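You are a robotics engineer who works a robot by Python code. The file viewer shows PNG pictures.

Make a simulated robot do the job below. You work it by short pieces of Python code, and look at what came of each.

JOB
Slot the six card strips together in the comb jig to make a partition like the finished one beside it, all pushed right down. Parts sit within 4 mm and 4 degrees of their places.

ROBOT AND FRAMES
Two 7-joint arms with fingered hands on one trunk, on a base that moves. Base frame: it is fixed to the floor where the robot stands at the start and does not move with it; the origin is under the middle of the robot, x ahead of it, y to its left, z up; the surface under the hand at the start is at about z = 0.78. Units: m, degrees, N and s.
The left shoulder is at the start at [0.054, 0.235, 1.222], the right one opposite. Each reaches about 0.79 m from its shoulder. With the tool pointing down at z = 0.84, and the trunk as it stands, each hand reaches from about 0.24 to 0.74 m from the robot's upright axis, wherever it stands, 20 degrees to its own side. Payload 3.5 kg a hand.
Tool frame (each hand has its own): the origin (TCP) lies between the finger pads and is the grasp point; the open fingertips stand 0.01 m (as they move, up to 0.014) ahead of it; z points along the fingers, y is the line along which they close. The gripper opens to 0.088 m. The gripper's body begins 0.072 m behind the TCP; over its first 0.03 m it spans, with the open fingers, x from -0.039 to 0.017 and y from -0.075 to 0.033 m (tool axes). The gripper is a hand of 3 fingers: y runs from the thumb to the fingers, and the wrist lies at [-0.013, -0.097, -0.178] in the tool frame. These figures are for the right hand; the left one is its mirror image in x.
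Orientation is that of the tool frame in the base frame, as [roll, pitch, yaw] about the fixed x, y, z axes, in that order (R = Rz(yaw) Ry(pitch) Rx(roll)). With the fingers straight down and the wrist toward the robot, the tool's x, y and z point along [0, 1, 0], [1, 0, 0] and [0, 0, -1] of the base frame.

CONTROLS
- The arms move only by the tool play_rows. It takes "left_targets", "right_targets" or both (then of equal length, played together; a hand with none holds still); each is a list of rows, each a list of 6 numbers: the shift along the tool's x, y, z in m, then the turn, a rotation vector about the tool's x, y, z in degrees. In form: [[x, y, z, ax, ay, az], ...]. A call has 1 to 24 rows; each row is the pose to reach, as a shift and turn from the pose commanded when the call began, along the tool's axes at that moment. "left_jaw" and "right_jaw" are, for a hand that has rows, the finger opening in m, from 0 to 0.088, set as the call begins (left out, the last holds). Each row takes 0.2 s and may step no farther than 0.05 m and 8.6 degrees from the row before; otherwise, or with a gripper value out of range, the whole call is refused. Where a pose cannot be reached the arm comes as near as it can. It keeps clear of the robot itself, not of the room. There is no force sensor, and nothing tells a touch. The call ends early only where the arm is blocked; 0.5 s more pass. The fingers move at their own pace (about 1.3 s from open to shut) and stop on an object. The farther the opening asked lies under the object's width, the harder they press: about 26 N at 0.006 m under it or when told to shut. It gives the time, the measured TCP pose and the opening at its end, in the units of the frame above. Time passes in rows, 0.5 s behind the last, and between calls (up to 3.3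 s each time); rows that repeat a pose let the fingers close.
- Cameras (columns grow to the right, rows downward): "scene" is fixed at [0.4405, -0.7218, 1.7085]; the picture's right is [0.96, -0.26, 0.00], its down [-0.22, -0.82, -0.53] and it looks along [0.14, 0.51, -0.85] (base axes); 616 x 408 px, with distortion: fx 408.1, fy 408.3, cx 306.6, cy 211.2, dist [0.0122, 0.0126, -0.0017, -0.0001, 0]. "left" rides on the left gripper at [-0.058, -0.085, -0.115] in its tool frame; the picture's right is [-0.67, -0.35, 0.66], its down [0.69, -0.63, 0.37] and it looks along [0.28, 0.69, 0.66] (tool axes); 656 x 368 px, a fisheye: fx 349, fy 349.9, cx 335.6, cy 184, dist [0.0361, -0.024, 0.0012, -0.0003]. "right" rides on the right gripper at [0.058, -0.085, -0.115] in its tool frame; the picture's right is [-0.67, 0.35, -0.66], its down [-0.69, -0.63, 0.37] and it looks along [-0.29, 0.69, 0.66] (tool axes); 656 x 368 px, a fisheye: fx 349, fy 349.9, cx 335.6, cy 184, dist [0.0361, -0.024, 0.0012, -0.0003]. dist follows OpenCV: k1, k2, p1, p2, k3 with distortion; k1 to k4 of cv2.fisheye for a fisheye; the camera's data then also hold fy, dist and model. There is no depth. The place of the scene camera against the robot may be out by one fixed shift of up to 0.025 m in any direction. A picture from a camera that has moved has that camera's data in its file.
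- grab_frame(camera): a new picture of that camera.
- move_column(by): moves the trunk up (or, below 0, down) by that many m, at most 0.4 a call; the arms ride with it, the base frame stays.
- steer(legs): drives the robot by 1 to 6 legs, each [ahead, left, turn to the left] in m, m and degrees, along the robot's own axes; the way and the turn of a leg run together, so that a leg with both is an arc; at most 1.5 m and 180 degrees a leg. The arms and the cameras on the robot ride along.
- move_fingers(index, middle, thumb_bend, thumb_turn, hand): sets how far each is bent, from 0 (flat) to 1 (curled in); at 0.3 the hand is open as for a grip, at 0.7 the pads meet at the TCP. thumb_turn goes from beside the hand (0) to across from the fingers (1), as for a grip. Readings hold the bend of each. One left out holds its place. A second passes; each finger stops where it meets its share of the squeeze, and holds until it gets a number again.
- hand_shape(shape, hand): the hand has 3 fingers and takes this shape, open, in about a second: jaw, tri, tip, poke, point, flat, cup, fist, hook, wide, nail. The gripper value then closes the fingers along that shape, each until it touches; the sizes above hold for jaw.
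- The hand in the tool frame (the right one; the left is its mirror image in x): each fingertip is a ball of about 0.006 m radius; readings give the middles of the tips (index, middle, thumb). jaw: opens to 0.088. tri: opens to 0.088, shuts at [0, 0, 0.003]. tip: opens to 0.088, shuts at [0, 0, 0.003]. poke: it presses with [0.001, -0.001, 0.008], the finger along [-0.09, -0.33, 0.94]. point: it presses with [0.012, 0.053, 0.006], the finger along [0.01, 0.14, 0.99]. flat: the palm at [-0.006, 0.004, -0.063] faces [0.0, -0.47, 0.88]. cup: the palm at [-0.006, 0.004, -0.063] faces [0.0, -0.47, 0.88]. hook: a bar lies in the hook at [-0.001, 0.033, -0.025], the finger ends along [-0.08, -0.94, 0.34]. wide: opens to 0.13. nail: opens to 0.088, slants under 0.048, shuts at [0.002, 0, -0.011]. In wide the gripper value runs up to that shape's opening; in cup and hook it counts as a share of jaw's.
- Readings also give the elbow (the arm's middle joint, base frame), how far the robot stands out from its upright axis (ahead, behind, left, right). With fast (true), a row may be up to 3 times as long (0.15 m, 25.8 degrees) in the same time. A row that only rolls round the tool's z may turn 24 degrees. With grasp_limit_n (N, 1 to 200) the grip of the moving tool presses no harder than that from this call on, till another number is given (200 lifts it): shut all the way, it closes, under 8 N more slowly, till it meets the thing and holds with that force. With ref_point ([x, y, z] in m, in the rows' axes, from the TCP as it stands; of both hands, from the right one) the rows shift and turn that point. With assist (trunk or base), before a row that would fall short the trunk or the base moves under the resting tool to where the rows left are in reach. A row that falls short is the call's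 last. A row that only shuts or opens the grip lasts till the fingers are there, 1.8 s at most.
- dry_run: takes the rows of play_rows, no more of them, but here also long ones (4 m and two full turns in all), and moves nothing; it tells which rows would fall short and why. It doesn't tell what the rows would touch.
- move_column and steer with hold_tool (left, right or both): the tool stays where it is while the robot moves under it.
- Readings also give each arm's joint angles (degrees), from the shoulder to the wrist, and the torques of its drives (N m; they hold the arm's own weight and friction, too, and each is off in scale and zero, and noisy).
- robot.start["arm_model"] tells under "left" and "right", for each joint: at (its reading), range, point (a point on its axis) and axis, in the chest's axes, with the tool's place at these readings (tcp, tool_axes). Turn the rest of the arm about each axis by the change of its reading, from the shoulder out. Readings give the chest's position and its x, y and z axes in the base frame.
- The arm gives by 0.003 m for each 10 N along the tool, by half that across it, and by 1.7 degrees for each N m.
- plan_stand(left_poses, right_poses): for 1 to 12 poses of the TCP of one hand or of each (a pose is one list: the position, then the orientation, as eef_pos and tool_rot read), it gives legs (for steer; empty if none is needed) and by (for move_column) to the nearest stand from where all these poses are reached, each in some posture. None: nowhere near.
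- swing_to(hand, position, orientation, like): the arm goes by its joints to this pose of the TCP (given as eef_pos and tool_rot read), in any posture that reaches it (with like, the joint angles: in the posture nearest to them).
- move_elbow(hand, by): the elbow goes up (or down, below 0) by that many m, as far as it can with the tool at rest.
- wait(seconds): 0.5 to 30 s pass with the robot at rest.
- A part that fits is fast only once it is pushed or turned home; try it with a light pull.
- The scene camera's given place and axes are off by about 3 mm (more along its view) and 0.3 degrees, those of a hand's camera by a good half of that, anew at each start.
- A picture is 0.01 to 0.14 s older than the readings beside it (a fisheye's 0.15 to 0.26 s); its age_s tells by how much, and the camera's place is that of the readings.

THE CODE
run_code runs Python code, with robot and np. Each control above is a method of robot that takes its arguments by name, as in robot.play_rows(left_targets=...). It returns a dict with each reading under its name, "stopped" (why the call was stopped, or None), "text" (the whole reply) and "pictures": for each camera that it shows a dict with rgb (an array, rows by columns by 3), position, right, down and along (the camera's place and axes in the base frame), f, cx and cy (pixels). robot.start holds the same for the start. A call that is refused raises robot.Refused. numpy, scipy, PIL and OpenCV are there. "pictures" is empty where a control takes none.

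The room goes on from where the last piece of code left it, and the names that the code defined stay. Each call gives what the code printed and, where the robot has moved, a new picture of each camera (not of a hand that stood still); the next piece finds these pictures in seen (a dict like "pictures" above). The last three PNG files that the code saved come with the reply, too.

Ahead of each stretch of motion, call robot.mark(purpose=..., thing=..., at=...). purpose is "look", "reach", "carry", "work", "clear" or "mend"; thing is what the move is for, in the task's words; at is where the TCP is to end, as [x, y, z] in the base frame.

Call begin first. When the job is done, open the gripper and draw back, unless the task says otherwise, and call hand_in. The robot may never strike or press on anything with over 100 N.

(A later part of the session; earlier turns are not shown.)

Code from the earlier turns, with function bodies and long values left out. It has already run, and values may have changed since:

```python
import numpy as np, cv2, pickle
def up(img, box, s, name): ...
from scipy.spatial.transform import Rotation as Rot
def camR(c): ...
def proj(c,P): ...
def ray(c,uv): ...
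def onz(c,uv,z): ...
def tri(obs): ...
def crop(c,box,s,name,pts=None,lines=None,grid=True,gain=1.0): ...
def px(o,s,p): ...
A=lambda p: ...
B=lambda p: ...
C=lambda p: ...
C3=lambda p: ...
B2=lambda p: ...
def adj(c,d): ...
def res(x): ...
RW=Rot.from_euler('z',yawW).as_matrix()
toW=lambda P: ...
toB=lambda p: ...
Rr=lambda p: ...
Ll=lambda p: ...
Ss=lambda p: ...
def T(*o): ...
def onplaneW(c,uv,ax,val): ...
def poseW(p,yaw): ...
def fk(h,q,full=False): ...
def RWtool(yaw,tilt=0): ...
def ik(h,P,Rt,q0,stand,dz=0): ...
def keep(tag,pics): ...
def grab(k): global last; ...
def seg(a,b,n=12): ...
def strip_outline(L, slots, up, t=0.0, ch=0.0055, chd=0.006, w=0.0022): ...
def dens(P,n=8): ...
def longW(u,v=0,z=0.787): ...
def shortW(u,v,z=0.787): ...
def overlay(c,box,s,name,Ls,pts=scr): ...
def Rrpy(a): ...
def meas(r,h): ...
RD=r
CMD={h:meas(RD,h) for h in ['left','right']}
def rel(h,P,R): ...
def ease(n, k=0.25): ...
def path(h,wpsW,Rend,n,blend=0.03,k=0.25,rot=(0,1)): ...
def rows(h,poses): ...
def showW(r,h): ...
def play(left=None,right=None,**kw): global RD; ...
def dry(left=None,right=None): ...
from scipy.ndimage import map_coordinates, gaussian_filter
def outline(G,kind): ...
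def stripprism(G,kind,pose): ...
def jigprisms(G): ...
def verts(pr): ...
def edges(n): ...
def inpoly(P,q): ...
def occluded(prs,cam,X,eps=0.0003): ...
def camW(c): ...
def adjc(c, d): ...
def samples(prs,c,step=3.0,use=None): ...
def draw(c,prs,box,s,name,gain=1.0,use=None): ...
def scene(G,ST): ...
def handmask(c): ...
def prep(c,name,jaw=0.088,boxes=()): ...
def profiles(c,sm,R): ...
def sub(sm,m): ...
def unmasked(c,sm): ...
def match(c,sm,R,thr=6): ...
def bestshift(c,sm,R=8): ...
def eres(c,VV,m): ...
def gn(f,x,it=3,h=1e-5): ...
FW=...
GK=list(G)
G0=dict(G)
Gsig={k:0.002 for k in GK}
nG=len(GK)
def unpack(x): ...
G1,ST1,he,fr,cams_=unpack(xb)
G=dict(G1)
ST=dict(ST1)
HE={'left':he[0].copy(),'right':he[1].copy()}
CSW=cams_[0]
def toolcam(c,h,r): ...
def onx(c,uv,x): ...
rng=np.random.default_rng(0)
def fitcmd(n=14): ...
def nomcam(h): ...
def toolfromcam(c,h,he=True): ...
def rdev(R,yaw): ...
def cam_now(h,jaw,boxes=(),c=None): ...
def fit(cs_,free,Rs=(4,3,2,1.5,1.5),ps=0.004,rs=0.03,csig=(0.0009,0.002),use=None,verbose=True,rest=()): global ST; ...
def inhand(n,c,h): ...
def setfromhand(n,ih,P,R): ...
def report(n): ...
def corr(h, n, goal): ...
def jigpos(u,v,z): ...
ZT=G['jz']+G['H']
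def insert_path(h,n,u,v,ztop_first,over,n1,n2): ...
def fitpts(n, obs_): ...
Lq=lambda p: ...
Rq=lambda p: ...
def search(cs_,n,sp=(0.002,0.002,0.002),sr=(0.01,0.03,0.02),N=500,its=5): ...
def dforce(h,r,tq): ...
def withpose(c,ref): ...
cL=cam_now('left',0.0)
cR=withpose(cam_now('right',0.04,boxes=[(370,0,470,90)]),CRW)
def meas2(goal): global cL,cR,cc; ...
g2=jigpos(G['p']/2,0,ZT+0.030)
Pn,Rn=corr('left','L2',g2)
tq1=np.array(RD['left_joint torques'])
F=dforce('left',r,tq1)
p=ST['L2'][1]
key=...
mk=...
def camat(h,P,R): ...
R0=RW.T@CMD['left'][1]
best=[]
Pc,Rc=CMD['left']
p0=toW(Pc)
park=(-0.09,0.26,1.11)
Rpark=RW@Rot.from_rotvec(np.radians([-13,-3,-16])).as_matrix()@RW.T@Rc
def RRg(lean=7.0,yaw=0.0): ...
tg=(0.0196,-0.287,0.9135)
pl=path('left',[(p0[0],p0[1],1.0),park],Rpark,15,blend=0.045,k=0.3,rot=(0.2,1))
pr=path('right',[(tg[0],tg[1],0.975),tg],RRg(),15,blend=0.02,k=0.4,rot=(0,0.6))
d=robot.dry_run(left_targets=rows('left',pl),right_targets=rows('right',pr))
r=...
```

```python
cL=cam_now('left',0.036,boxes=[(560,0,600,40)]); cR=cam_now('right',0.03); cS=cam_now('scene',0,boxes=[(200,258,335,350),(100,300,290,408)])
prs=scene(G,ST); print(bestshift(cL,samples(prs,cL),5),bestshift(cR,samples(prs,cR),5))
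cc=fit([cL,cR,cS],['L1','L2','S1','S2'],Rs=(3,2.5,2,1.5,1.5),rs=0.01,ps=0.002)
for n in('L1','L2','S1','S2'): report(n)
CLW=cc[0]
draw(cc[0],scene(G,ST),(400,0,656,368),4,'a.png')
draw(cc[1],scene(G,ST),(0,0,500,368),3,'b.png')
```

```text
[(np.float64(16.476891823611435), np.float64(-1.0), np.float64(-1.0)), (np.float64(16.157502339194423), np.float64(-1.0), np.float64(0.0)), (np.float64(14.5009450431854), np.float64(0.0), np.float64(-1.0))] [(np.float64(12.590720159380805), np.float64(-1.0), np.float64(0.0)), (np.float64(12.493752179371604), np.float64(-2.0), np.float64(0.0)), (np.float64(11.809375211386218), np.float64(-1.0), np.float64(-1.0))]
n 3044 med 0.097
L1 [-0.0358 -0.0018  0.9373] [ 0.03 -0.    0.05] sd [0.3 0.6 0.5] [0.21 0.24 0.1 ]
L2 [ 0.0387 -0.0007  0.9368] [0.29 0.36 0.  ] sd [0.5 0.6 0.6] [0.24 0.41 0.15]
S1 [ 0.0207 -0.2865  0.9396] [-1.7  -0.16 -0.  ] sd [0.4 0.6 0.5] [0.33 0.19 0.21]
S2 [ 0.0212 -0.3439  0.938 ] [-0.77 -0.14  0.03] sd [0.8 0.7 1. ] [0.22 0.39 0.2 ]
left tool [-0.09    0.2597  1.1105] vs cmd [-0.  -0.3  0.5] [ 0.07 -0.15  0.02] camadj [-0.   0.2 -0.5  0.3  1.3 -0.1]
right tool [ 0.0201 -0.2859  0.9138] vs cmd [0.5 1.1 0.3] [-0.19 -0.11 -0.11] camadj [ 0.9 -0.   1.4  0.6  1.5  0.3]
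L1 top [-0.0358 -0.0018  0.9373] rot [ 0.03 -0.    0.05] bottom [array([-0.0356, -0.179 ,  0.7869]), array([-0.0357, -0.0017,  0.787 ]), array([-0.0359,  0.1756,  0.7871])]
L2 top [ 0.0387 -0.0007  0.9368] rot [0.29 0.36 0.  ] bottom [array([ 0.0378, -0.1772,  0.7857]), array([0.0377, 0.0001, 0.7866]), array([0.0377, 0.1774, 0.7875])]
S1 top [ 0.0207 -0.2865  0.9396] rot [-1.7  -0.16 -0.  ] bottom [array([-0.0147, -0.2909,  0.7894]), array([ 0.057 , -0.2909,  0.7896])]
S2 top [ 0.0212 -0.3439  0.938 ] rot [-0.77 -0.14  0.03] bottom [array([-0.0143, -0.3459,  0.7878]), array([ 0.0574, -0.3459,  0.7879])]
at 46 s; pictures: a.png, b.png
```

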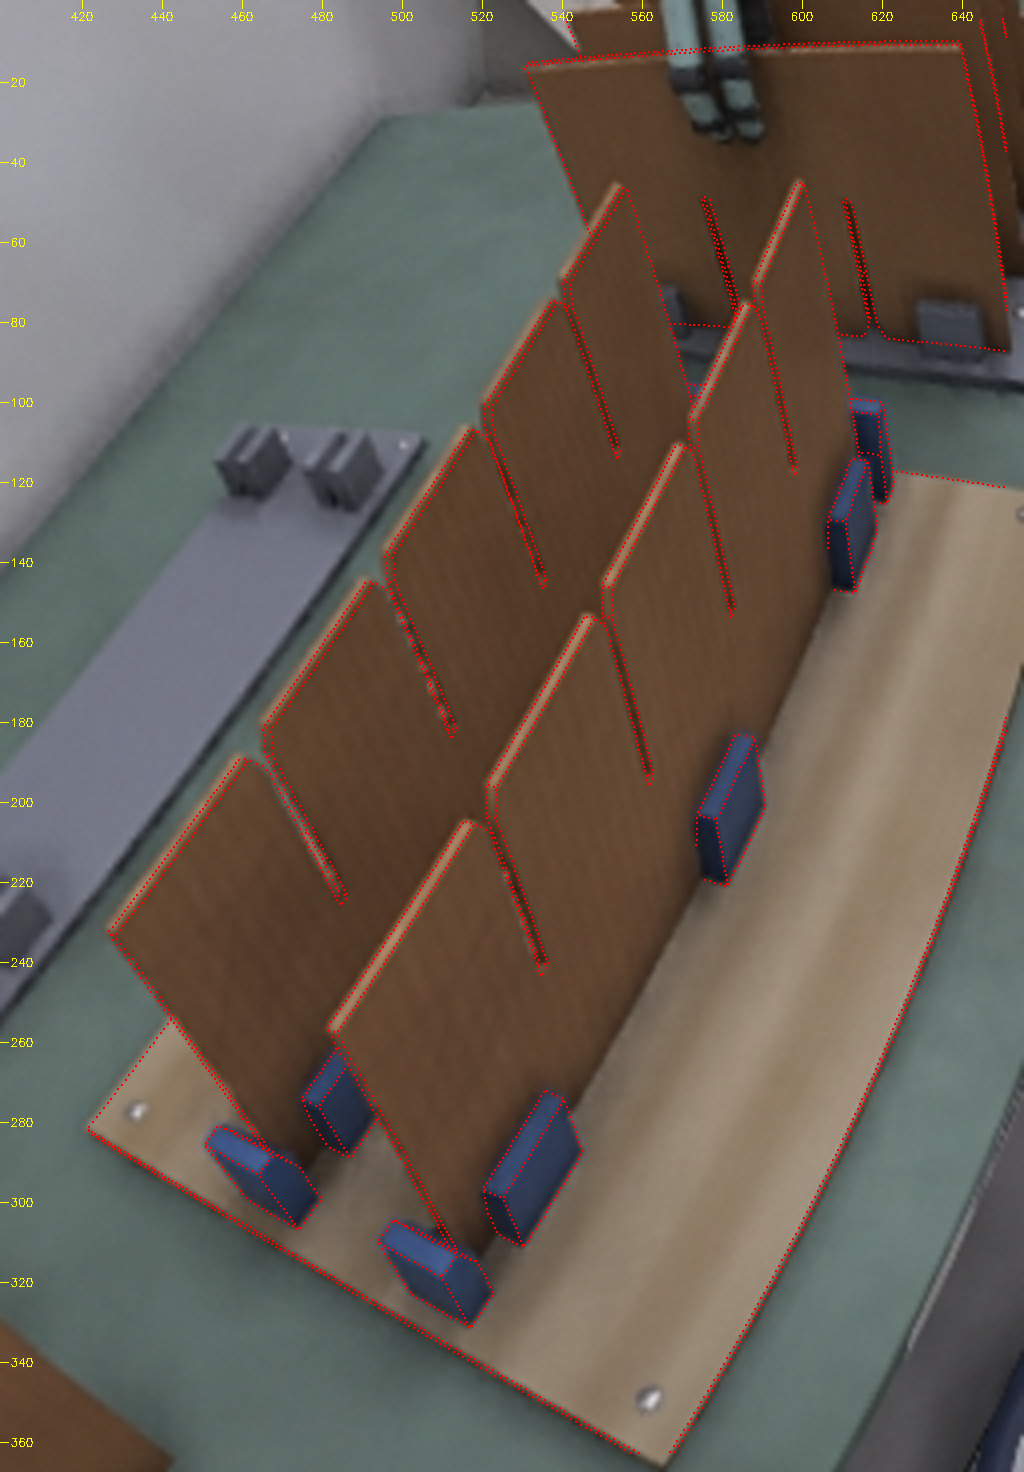

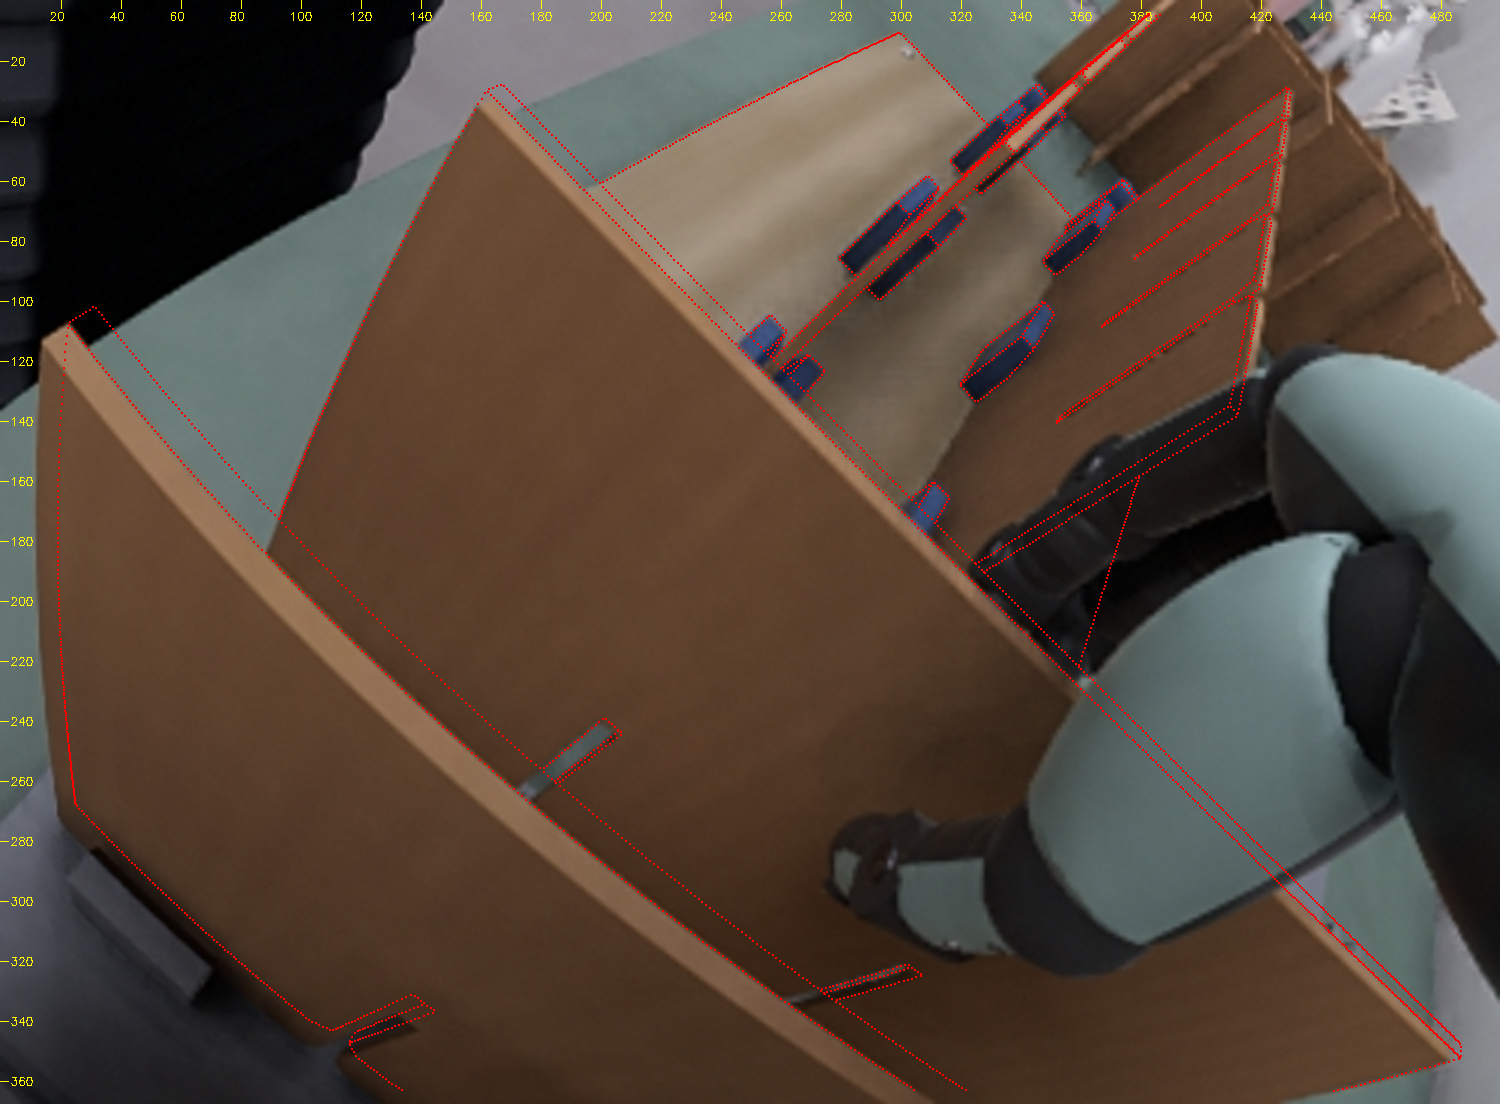

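```python
_samples=samples
def samples(prs,c,step=3.0,use=None):
    sm=_samples(prs,c,step,use); V=[verts(p) for p in prs]; off=np.r_[0,np.cumsum([len(v) for v in V])]; VV=np.concatenate(V)
    pol=np.zeros(len(sm['a']))
    for k in np.unique(sm['k']):
        P,ht,R,o,cls=prs[k]
        if cls!='card': continue
        n=len(P); m=np.where(sm['k']==k)[0]; a=sm['a'][m]-off[k]; b=sm['b'][m]-off[k]
        top=(np.abs(P[a%n,1])<1e-9)&(np.abs(P[b%n,1])<1e-9)&((a<n)==(b<n))
        m=m[top]; a=a[top]
        if len(m)==0: continue
        X=VV[sm['a'][m]]*(1-sm['s'][m])+VV[sm['b'][m]]*sm['s'][m]; inn=np.where(a<n,-1,1)[:,None]*R[:,2]*0.001
        pol[m]=np.sign(((proj(c,X+inn)-sm['uv'][m])*sm['n'][m]).sum(1))
    sm['pol']=pol; return sm
def profiles(c,sm,R):
    d=np.arange(-R-0.5,R+0.51,0.25); pr=0
    for tt in(-1,0,1):
        q=sm['uv'][:,None,:]+sm['n'][:,None,:]*d[None,:,None]+tt*sm['T'][:,None,:]
        pr=pr+np.stack([map_coordinates(ch,[q[...,1],q[...,0]],order=1,mode='nearest') for ch in c['f32']],-1)/3
    df=pr[:,4:]-pr[:,:-4]; gr=np.linalg.norm(df,axis=-1); sg=(df[...,0]-0.6*df[...,2])*sm['pol'][:,None]
    return d[2:-2],np.where(sg<0,0,gr)
INST={'L1r':ST1['L1'],'L2r':ST1['L2'],'L1j':('L',jigpos(-G['p']/2,0,ZT)),'L2j':('L',jigpos(G['p']/2+0.003,0,ZT)+[0,0,0,0,0.02,0])}
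for i in range(1,5): INST['S%d'%i]=ST1['S%d'%i]
rack=['L1r','L2r','S1','S2','S3','S4']; jg=['L1j','L2j','S1','S2','S3','S4']
def rawcam(c): return adjc(c,-HE[c['name']])
BF=[dict(c=FW[i],inst=rack,d=fr[i].copy()) for i in range(7)]
BF+=[dict(c=rawcam(cL),inst=jg,d=np.zeros(6)),dict(c=rawcam(cR),inst=jg,d=np.zeros(6)),dict(c=withpose(cS,FW[0]),inst=jg,d=fr[0].copy())]
def BA(Rs):
    global G,INST,HE,CSW,ZT
    IN=list(INST); nI=6*len(IN); hf=[i for i,b in enumerate(BF) if b['c']['name']!='scene']
    I0={k:v[1].copy() for k,v in INST.items()}
    def un(x):
        g_={k:G0[k]+x[i] for i,k in enumerate(GK)}; st={n:(INST[n][0],I0[n]+x[nG+6*i:nG+6*i+6]) for i,n in enumerate(IN)}
        he=x[nG+nI:nG+nI+18].reshape(3,6); fr_=x[nG+nI+18:].reshape(-1,6)
        cs_=[adjc(b['c'],he[2] if b['c']['name']=='scene' else fr_[hf.index(i)]+he[int(b['c']['name']=='right')]) for i,b in enumerate(BF)]
        return g_,st,he,fr_,cs_
    sg=np.r_[[Gsig[k] for k in GK],np.tile([.003,.003,.002,.02,.02,.02],len(IN)),np.tile([.0018]*3+[.003]*3,2),[.01]*3+[.006]*3,np.tile([.0009]*3+[.0025]*3,len(hf))]
    x=np.r_[[G[k]-G0[k] for k in GK],np.zeros(nI),HE['left'],HE['right'],BF[0]['d'],np.concatenate([BF[i]['d'] for i in hf])]
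    for R_ in Rs:
        g_,st,he,fr_,cs_=un(x); JP=jigprisms(g_)
        MS=[match(c,samples(JP+[stripprism(g_,*st[n]) for n in b['inst']],c),R_) for c,b in zip(cs_,BF)]
        def f(x):
            g_,st,he,fr_,cs_=un(x); JV=np.concatenate([verts(p) for p in jigprisms(g_)]); SV={n:verts(stripprism(g_,*st[n])) for n in IN}
            r=np.concatenate([eres(c,np.concatenate([JV]+[SV[n] for n in b['inst']]),m)*m['w']*0.7 for c,m,b in zip(cs_,MS,BF)])
            rest=[n for n in IN if not n.endswith('h')]
            zz=[(st[n][1][2]-g_['H']-g_['jz'])/0.0005 for n in rest]; lv=[st[n][1][3 if st[n][0]=='L' else 4]/0.001 for n in rest]
            return np.r_[r,x/sg,zz,lv],len(r)
        x,cov=gn(f,x,2); r,n=f(x); print(R_,n,np.median(np.abs(r[:n])).round(3))
    G,INST,he,fr_,cs_=un(x); HE={'left':he[0],'right':he[1]}; BF[0]['d']=he[2]; CSW=cs_[0]; ZT=G['jz']+G['H']
    for j,i in enumerate(hf): BF[i]['d']=fr_[j]
    print({k:round(float(v)*1000,1) for k,v in G.items()})
    for k,v in INST.items(): print(k,v[1][:3],np.degrees(v[1][3:]).round(2))
    print((he*1000).round(1)); print((fr_*1000).round(1)); return cs_
cs_=BA((6,5,4,3,2,1.5,1.5))
ST={'L1':INST['L1j'],'L2':INST['L2j'],**{n:INST[n] for n in('S1','S2','S3','S4')}}
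draw(cs_[7],scene(G,ST),(400,0,656,368),4,'a.png')
draw(cs_[8],scene(G,ST),(0,0,500,368),3,'b.png')
```

```text
6 11457 0.113
5 11540 0.104
4 11759 0.093
3 11723 0.085
2 11610 0.081
1.5 11480 0.078
1.5 11477 0.078
{'t': 3.0, 'H': 149.3, 'LL': 354.5, 'LS': 211.2, 'p': 71.7, 'w': 4.1, 'cw': 5.9, 'cd': 7.6, 'sd': 75.3, 'ju': 0.7, 'jv': -1.8, 'jyaw': 2.7, 'jz': 788.7, 'pu': 124.0, 'pv': 198.7, 'g': 1.7, 'o': 11.9, 'h': 36.7, 'g2': 4.8, 'h1': 18.8, 'cl': 17.8, 'cv': 143.4, 'e0': 178.3, 'e1': 191.1, 'e2': 183.2, 'hs': 42.1, 'hs1': 23.9, 'ew': 11.9}
L1r [ 0.2242 -0.0011  0.9379] [-0.01  1.72  0.18]
L2r [ 0.2754 -0.001   0.9378] [ 0.01 -1.71  0.2 ]
L1j [-0.0355 -0.0021  0.938 ] [-0.01 -0.03  0.12]
L2j [ 0.0404 -0.001   0.9381] [0.   1.68 0.08]
S1 [ 0.0215 -0.2857  0.9381] [-1.79 -0.02  0.13]
S2 [ 0.0217 -0.3455  0.9379] [-1.83 -0.01  0.11]
S3 [ 0.0218 -0.4053  0.9381] [-1.83 -0.    0.15]
S4 [ 0.0221 -0.4651  0.938 ] [-1.97  0.    0.18]
[[ 0.8  0.6 -1.   0.2  0.9 -1. ]
 [ 1.1  0.2  1.5 -0.8  0.7 -0.2]
 [ 3.4  1.2  0.2  0.1 -2.3  1.1]]
[[-0.  -0.5 -0.2 -0.   1.2 -0.5]
 [-0.1  0.1 -0.1 -0.1 -0.3 -0. ]
 [-0.3 -0.7 -0.2 -0.2 -0.5 -0.2]
 [-0.1  0.5 -0.2 -0.9 -1.7 -0.7]
 [ 0.6  0.9  0.2  0.6  0.5  0.3]
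 [-0.8  0.6 -0.6  0.7  1.9  0.4]
 [-0.  -0.1 -0.1 -0.2  0.9 -0.7]
 [ 1.3 -0.7  1.3 -0.4 -0.8  0.6]]
at 46 s; pictures: a.png, b.png
```

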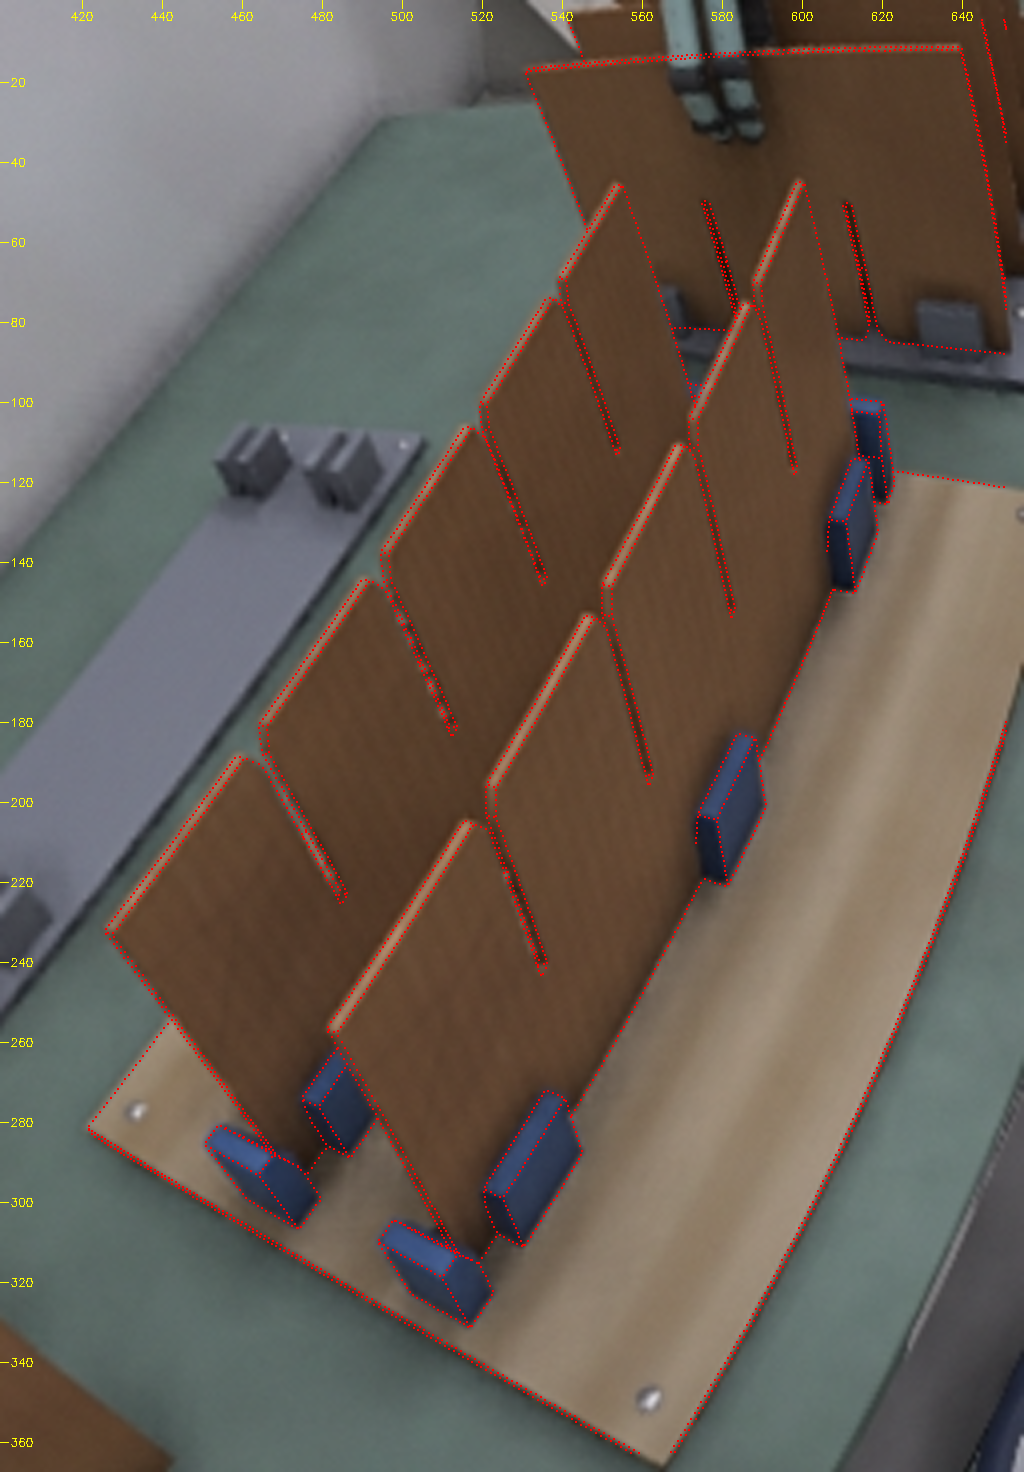

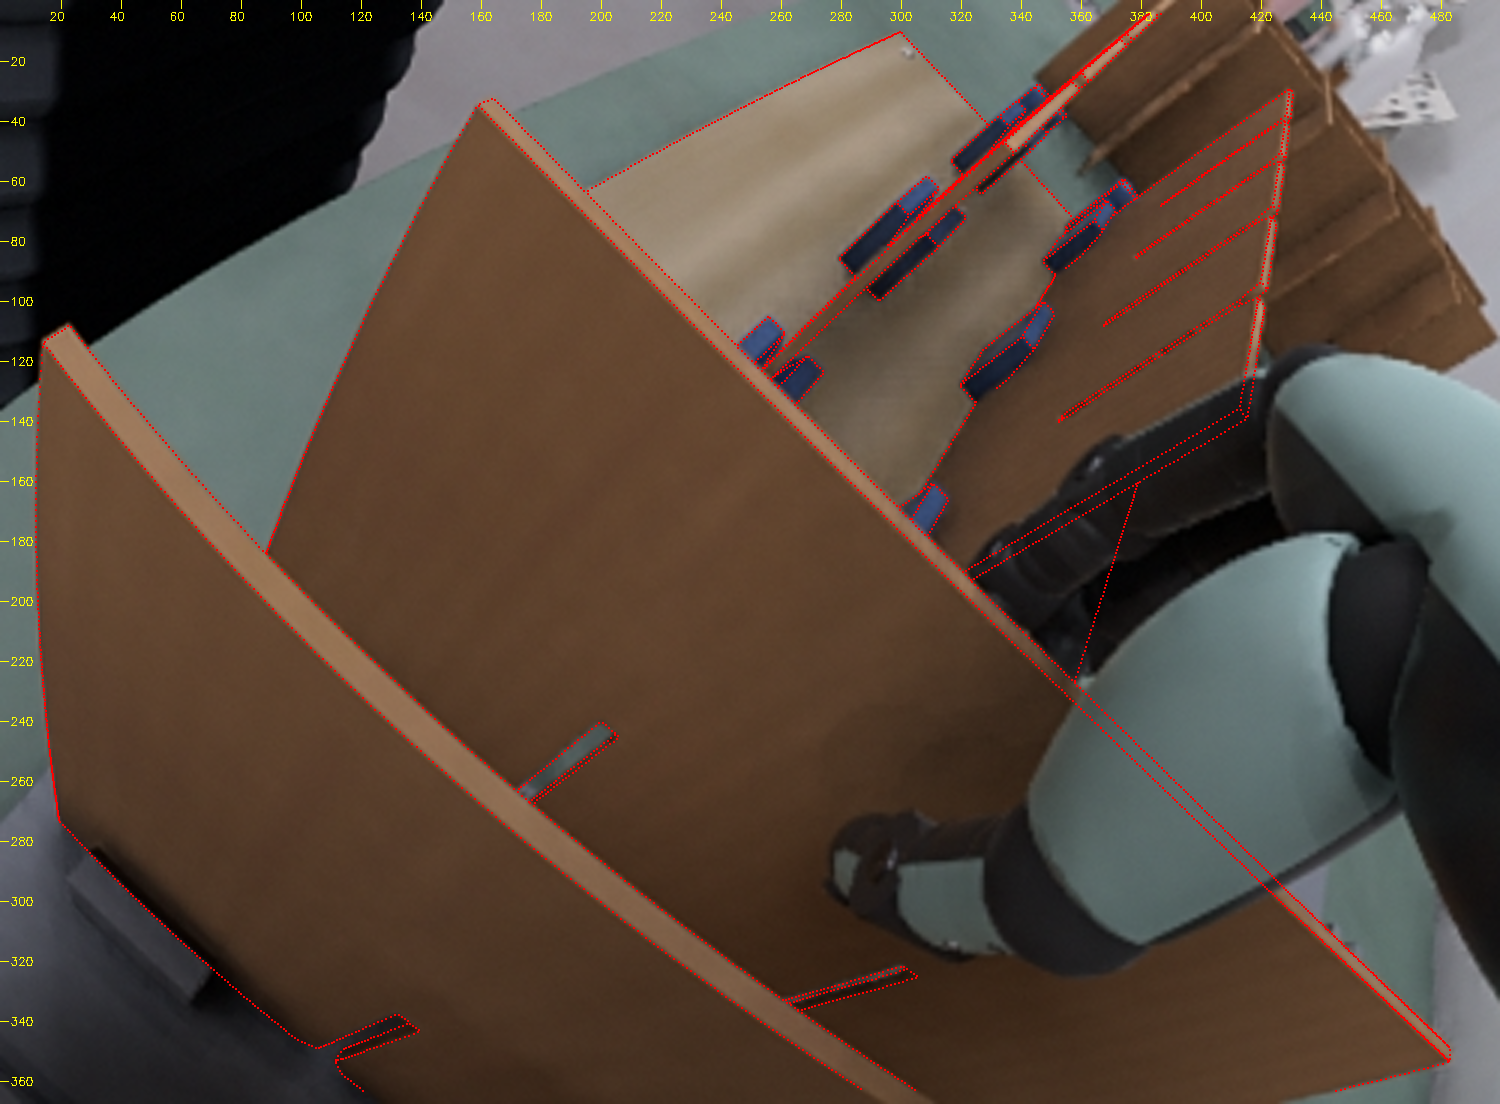

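```python
CLW=cs_[7]
P,R=toolfromcam(cs_[8],'right'); print('right tool vs cmd',(P-toW(CMD['right'][0]))*1000)
robot.mark(purpose='reach',thing='first short card strip',at=list(CMD['right'][0]))
r=play(right=[CMD['right']],right_jaw=0.0); print(r['right_fingertips'])
hov=(0.0,0.107,1.0745)
pr=path('right',[(tg[0],tg[1],1.10),(hov[0],hov[1],1.10),hov],RRg(),22,blend=[0.06,0.035],k=0.3)
d=robot.dry_run(right_targets=rows('right',pr)); print(d['text'])
if 'every row is in reach' in d['text']:
    robot.mark(purpose='carry',thing='first short card strip',at=list(toB(hov)))
    r=play(right=pr); print(r['right_fingertips'])
```

```text
right tool vs cmd [0.0714 1.2668 0.5508]
t 48.2 stopped None chest z 1.2099
left W [-0.0902  0.2597  1.1094] rpyW [-15.9   11.4   64.34] err mm [-0.2 -0.3 -0.6] rot err(W) [-0.12 -0.08  0.1 ] w 0.0307 q [22.4, 144.3, -52.9, 128.7, 30.0, 36.1, 67.7]
right W [ 0.0187 -0.2866  0.9141] rpyW [ -6.7   -0.1  179.84] err mm [-0.9  0.4  0.6] rot err(W) [-0.3   0.1  -0.16] w 0.0001 q [40.6, 52.8, -38.2, 97.1, 120.5, -79.0, -33.5]
[[0.0067, 0.0031, 0.0042], [-0.006, 0.0024, 0.0022], [0.0003, -0.0055, 0.0018]]
every row is in reach
right fingertips at the last pose, as now bent (base frame): [[0.669, -0.038, 1.07], [0.679, -0.042, 1.072], [0.67, -0.048, 1.071]]
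t 53.4 stopped None chest z 1.2078
left W [-0.0902  0.2605  1.1091] rpyW [-15.9   11.4   64.34] err mm [-0.2  0.5 -0.9] rot err(W) [-0.12 -0.08  0.1 ] w 0.0307 q [22.5, 144.5, -52.8, 129.0, 30.2, 35.9, 67.7]
right W [0.0019 0.1076 1.0749] rpyW [ -7.    -0.1  179.84] err mm [1.9 0.6 0.4] rot err(W) [ 0.    0.1  -0.16] w 0.0001 q [88.4, 6.5, -56.6, 69.1, 105.4, -70.5, 4.0]
[[0.0046, 0.0019, 0.0031], [-0.0072, 0.0039, 0.0017], [0.0008, -0.007, 0.002]]
at 53 s; pictures: scene, right
```

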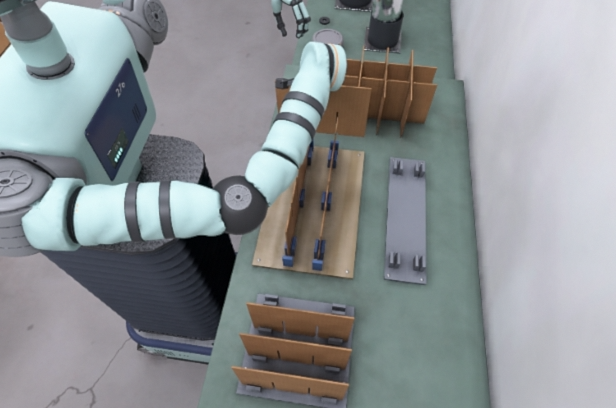

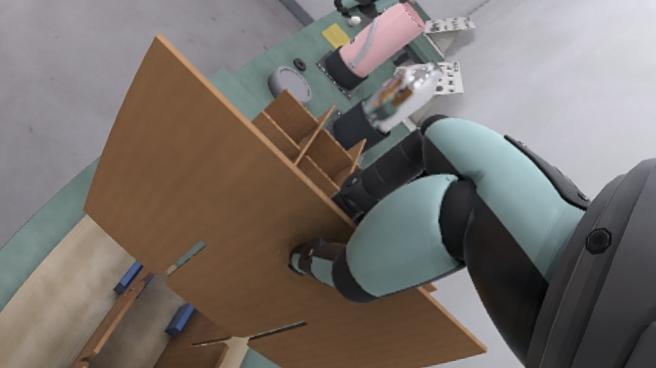

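```python
def search(cs_,n,sp=(0.002,0.002,0.002),sr=(0.01,0.03,0.02),N=600,its=5):
    idx=len(jigprisms(G))+list(ST).index(n); prs=scene(G,ST); k,p0=ST[n]
    VV=np.concatenate([verts(p) for p in prs]); R0=Rot.from_rotvec(p0[3:]).as_matrix(); D=[]
    for c in cs_:
        sm=unmasked(c,samples(prs,c,step=4,use=[idx]))
        if len(sm['uv'])==0: continue
        X=VV[sm['a']]*(1-sm['s'])+VV[sm['b']]*sm['s']; D.append((c,(X-p0[:3])@R0,sm['n'],sm['pol']))
    mu=p0.copy(); C_=np.diag(np.r_[sp,sr]**2)
    for it,bl in zip(range(its+3),[3,2.5,2,1.5,1,0.7,0.5,0.5,0.5]):
        GR=[[np.gradient(gaussian_filter(ch,bl)) for ch in d[0]['f32']] for d in D]
        cand=rng.multivariate_normal(mu,C_,N); Rm=Rot.from_rotvec(cand[:,3:]).as_matrix(); sc=np.zeros(N)
        for (c,Xl,nn,pol),gr in zip(D,GR):
            X=np.einsum('nij,mj->nmi',Rm,Xl)+cand[:,None,:3]; q=proj(c,X.reshape(-1,3)); nt=np.tile(nn,(N,1))
            gs=[map_coordinates(gx,[q[:,1],q[:,0]],order=1)*nt[:,0]+map_coordinates(gy,[q[:,1],q[:,0]],order=1)*nt[:,1] for gy,gx in gr]
            s=np.sqrt(gs[0]**2+gs[1]**2+gs[2]**2)*((gs[0]-0.6*gs[2])*np.tile(pol,N)>=0)
            sc+=np.minimum(s,25/max(bl,1)).reshape(N,-1).sum(1)
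        el=cand[np.argsort(-sc)[:N//15]]; mu=el.mean(0); C_=np.cov(el.T)*1.3+C_*0.05
    ST[n]=(k,mu)
def handboxL(cLc):
    P,R=CMD['right']; P=toW(P); R=RW.T@R
    pts=[P+R@np.array([x,y,z]) for x in(-.022,.02) for y,z in((-.01,.01),(.015,.01),(.045,-.03),(.045,-.09),(-.06,-.09))]
    m=np.zeros(cLc['mask'].shape,np.uint8); cv2.fillConvexPoly(m,cv2.convexHull(np.round(proj(cLc,np.array(pts))).astype(np.int32)),1); cLc['mask']=cLc['mask']|(m>0)
def measS(n,guess,sr=(0.03,0.01,0.04),sp=(.002,.002,.002),free=('L1','L2'),pics=True):
    global cL,cR,cc
    cR=cam_now('right',0.0); cL=withpose(cam_now('left',0.036),CLW); handboxL(cL)
    ST[n]=('S',guess.copy()); search([cR,cL],n,sp=sp,sr=sr,N=800)
    cc=fit([cR,cL],[n],Rs=(4,3,2,1.5),verbose=False)
    if free: cc=fit(cc,[n]+list(free),Rs=(2,1.5,1.5),ps=0.001,rs=0.005)
    report(n); ih=inhand(n,cc[0],'right'); print('in hand',ih[0],np.degrees(Rot.from_matrix(ih[1]@np.diag([-1,1,-1]).T).as_rotvec()).round(2))
    if pics: draw(cc[0],scene(G,ST),(50,0,500,368),3,'a.png'); draw(cc[1],scene(G,ST),(356,0,656,368),3,'b.png')
def slotv(j):
    s=(j-1.5)*G['p']; return [ST[n][1][:3]+Rot.from_rotvec(ST[n][1][3:]).as_matrix()@[0,s,0] for n in('L1','L2')]
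measS('S1',np.array([0.002,0.106,1.099,0,0,0.05]),sr=(0.04,0.01,0.07))
print(slotv(3))
```

```text
n 2068 med 0.079
S1 [0.0041 0.1075 1.0992] [-0.56 -0.9   0.3 ] sd [0.3 0.3 0.4] [0.1  0.09 0.1 ]
L1 [-0.0355 -0.0021  0.938 ] [ 0.03 -0.03  0.15] sd [0.3 0.4 0.6] [0.2  0.11 0.11]
L2 [ 0.0406 -0.0012  0.938 ] [0.01 1.67 0.05] sd [0.4 0.4 0.7] [0.22 0.19 0.17]
right tool [0.0029 0.1081 1.0744] vs cmd [ 2.9  1.1 -0.1] [ 0.06 -0.   -0.13] camadj [ 0.1  0.1  0.1  0.3 -0.5 -0.4]
left tool [-0.089   0.2597  1.11  ] vs cmd [ 1.  -0.3  0. ] [ 0.   -0.12  0.06] camadj [-0.   0.1  0.2  0.1  0.3 -0.3]
S1 top [0.0041 0.1075 1.0992] rot [-0.56 -0.9   0.3 ] bottom [array([-0.0294,  0.1058,  0.9494]), array([0.0423, 0.1062, 0.9506])]
in hand [-0.0012  0.0025 -0.0247] [ 7.62 -0.87 -0.49]
[array([-0.0358,  0.1055,  0.9381]), array([0.0405, 0.1063, 0.938 ])]
at 53 s; pictures: a.png, b.png
```

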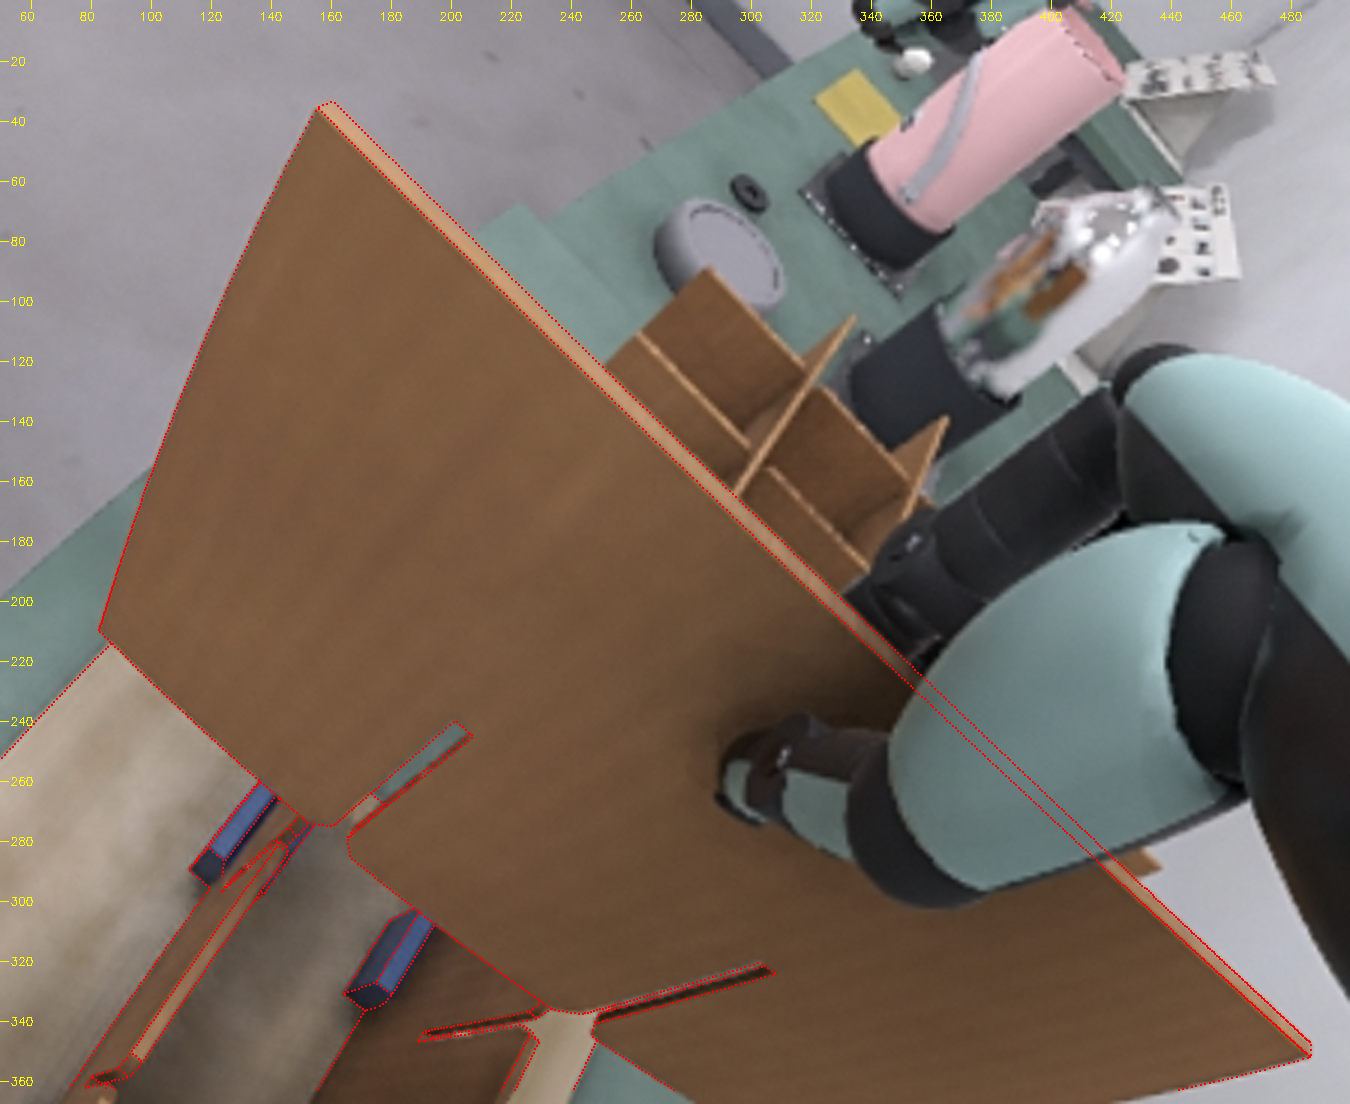

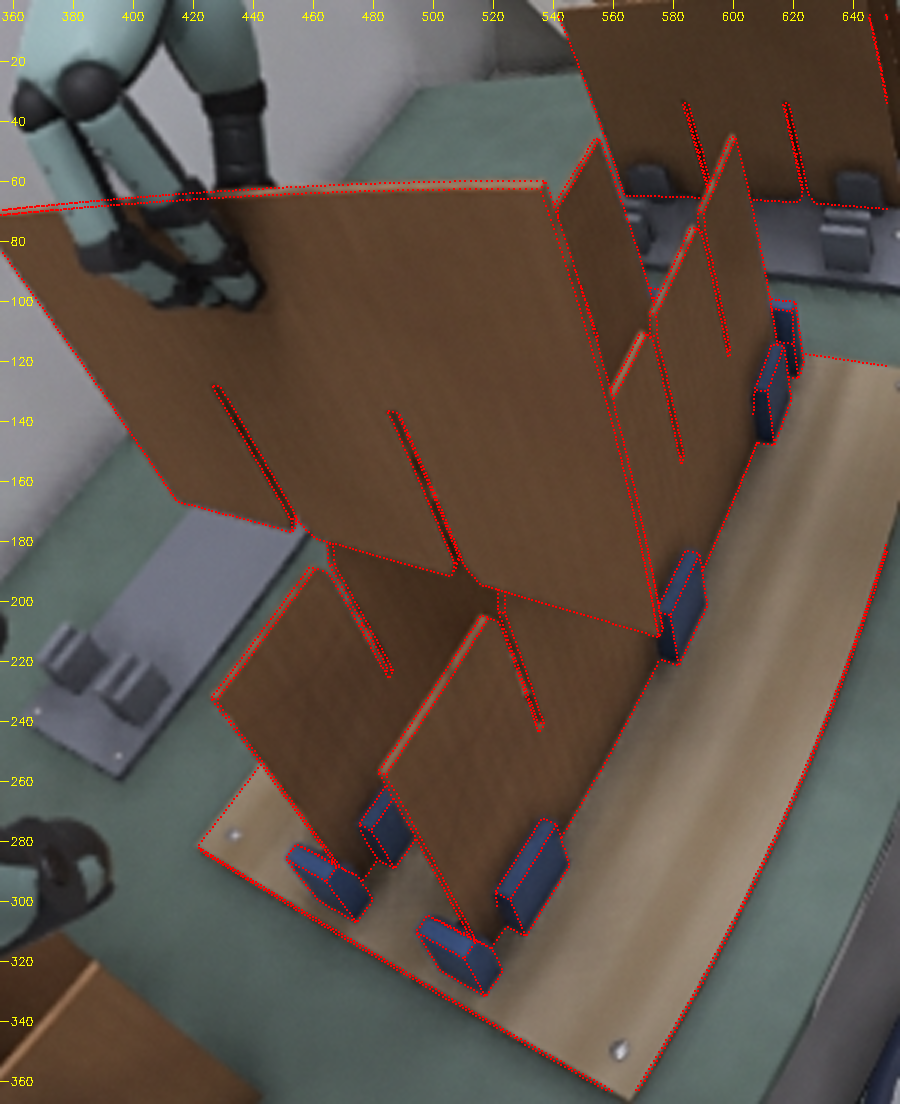

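```python
def goalS(j,dz,u=None):
    a,b=slotv(j); mid=[ST[n][1][:3]+Rot.from_rotvec(ST[n][1][3:]).as_matrix()@[0,(j-1.5)*G['p'],-0.075] for n in('L1','L2')]
    uu=(mid[0][0]+mid[1][0])/2 if u is None else u
    return np.array([uu,(a[1]+b[1])/2,ZT+dz,0,0,0.5*((b[1]-a[1])/(b[0]-a[0])+G['jyaw'])])
def down(n,goal,nrow,zc=0.015,k=0.35):
    Pn,Rn=corr('right',n,goal); P0_,R0=CMD['right']; p0=toW(P0_); rv=Rot.from_matrix(R0.T@Rn).as_rotvec(); out=[]; D=abs(Pn[2]-p0[2])
    for s in ease(nrow,k):
        c=min(1,s*D/zc)**0.6 if s<1 else 1
        out.append((toB(p0+(Pn-p0)*[c,c,s]),R0@Rot.from_rotvec(rv*c).as_matrix()))
    return out
goal=goalS(3,0.084); print(goal)
pr=down('S1',goal,8); print(np.array([toW(p) for p,_ in pr]))
tq1=np.array(RD['right_joint torques'])
robot.mark(purpose='work',thing='first short card strip into the slots',at=list(pr[-1][0]))
r=play(right=pr); print(r['right_fingertips'],dforce('right',r,tq1))
measS('S1',goal,sr=(.01,.008,.01),sp=(.001,.001,.002)); print(slotv(3))
```

```text
[0.0013 0.1059 1.022  0.     0.     0.0072]
[[-0.0012  0.1065  1.0716]
 [-0.0028  0.1058  1.0623]
 [-0.0032  0.1056  1.0493]
 [-0.0032  0.1056  1.0359]
 [-0.0032  0.1056  1.0225]
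 [-0.0032  0.1056  1.0096]
 [-0.0032  0.1056  1.0003]
 [-0.0032  0.1056  0.9973]]
t 55.3 stopped None chest z 1.2078
left W [-0.0902  0.2605  1.1091] rpyW [-15.9   11.4   64.34] err mm [-0.2  0.5 -0.9] rot err(W) [-0.12 -0.08  0.1 ] w 0.0307 q [22.5, 144.5, -52.8, 129.0, 30.2, 35.9, 67.8]
right W [-0.0024  0.1064  0.9967] rpyW [ -7.4   -0.8  179.94] err mm [ 0.8  0.8 -0.6] rot err(W) [-0.16 -0.1  -0.18] w 0.0001 q [79.6, 4.5, -59.9, 68.5, 98.7, -64.4, -1.3]
[[0.0046, 0.0019, 0.0031], [-0.0072, 0.0039, 0.0017], [0.0008, -0.007, 0.002]] [ 0.9 -1.8  1. ]
n 1873 med 0.081
S1 [0.     0.1046 1.0225] [-0.11 -0.1   0.13] sd [0.3 0.3 0.4] [0.11 0.1  0.11]
L1 [-0.0353 -0.0021  0.9382] [ 0.06 -0.    0.25] sd [0.3 0.4 0.6] [0.2  0.1  0.11]
L2 [ 0.0395 -0.002   0.9376] [ 0.1   1.58 -0.18] sd [0.5 0.5 0.8] [0.24 0.23 0.17]
right tool [-0.0016  0.1054  0.9976] vs cmd [ 1.6 -0.2  0.2] [-0.1  -0.24 -0.21] camadj [ 0.2  0.  -0.1 -0.  -0.2  0.2]
left tool [-0.0891  0.2598  1.1098] vs cmd [ 0.9 -0.2 -0.2] [-0.03 -0.13  0.09] camadj [-0.1  0.2  0.2  0.2  0.2 -0.7]
S1 top [0.     0.1046 1.0225] rot [-0.11 -0.1   0.13] bottom [array([-0.0356,  0.1042,  0.8732]), array([0.0361, 0.1044, 0.8733])]
in hand [-0.0013  0.0024 -0.0249] [ 7.57 -0.75 -0.27]
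[array([-0.0358,  0.1054,  0.9383]), array([0.0399, 0.1056, 0.9377])]
at 55 s; pictures: scene, right, a.png, b.png
```

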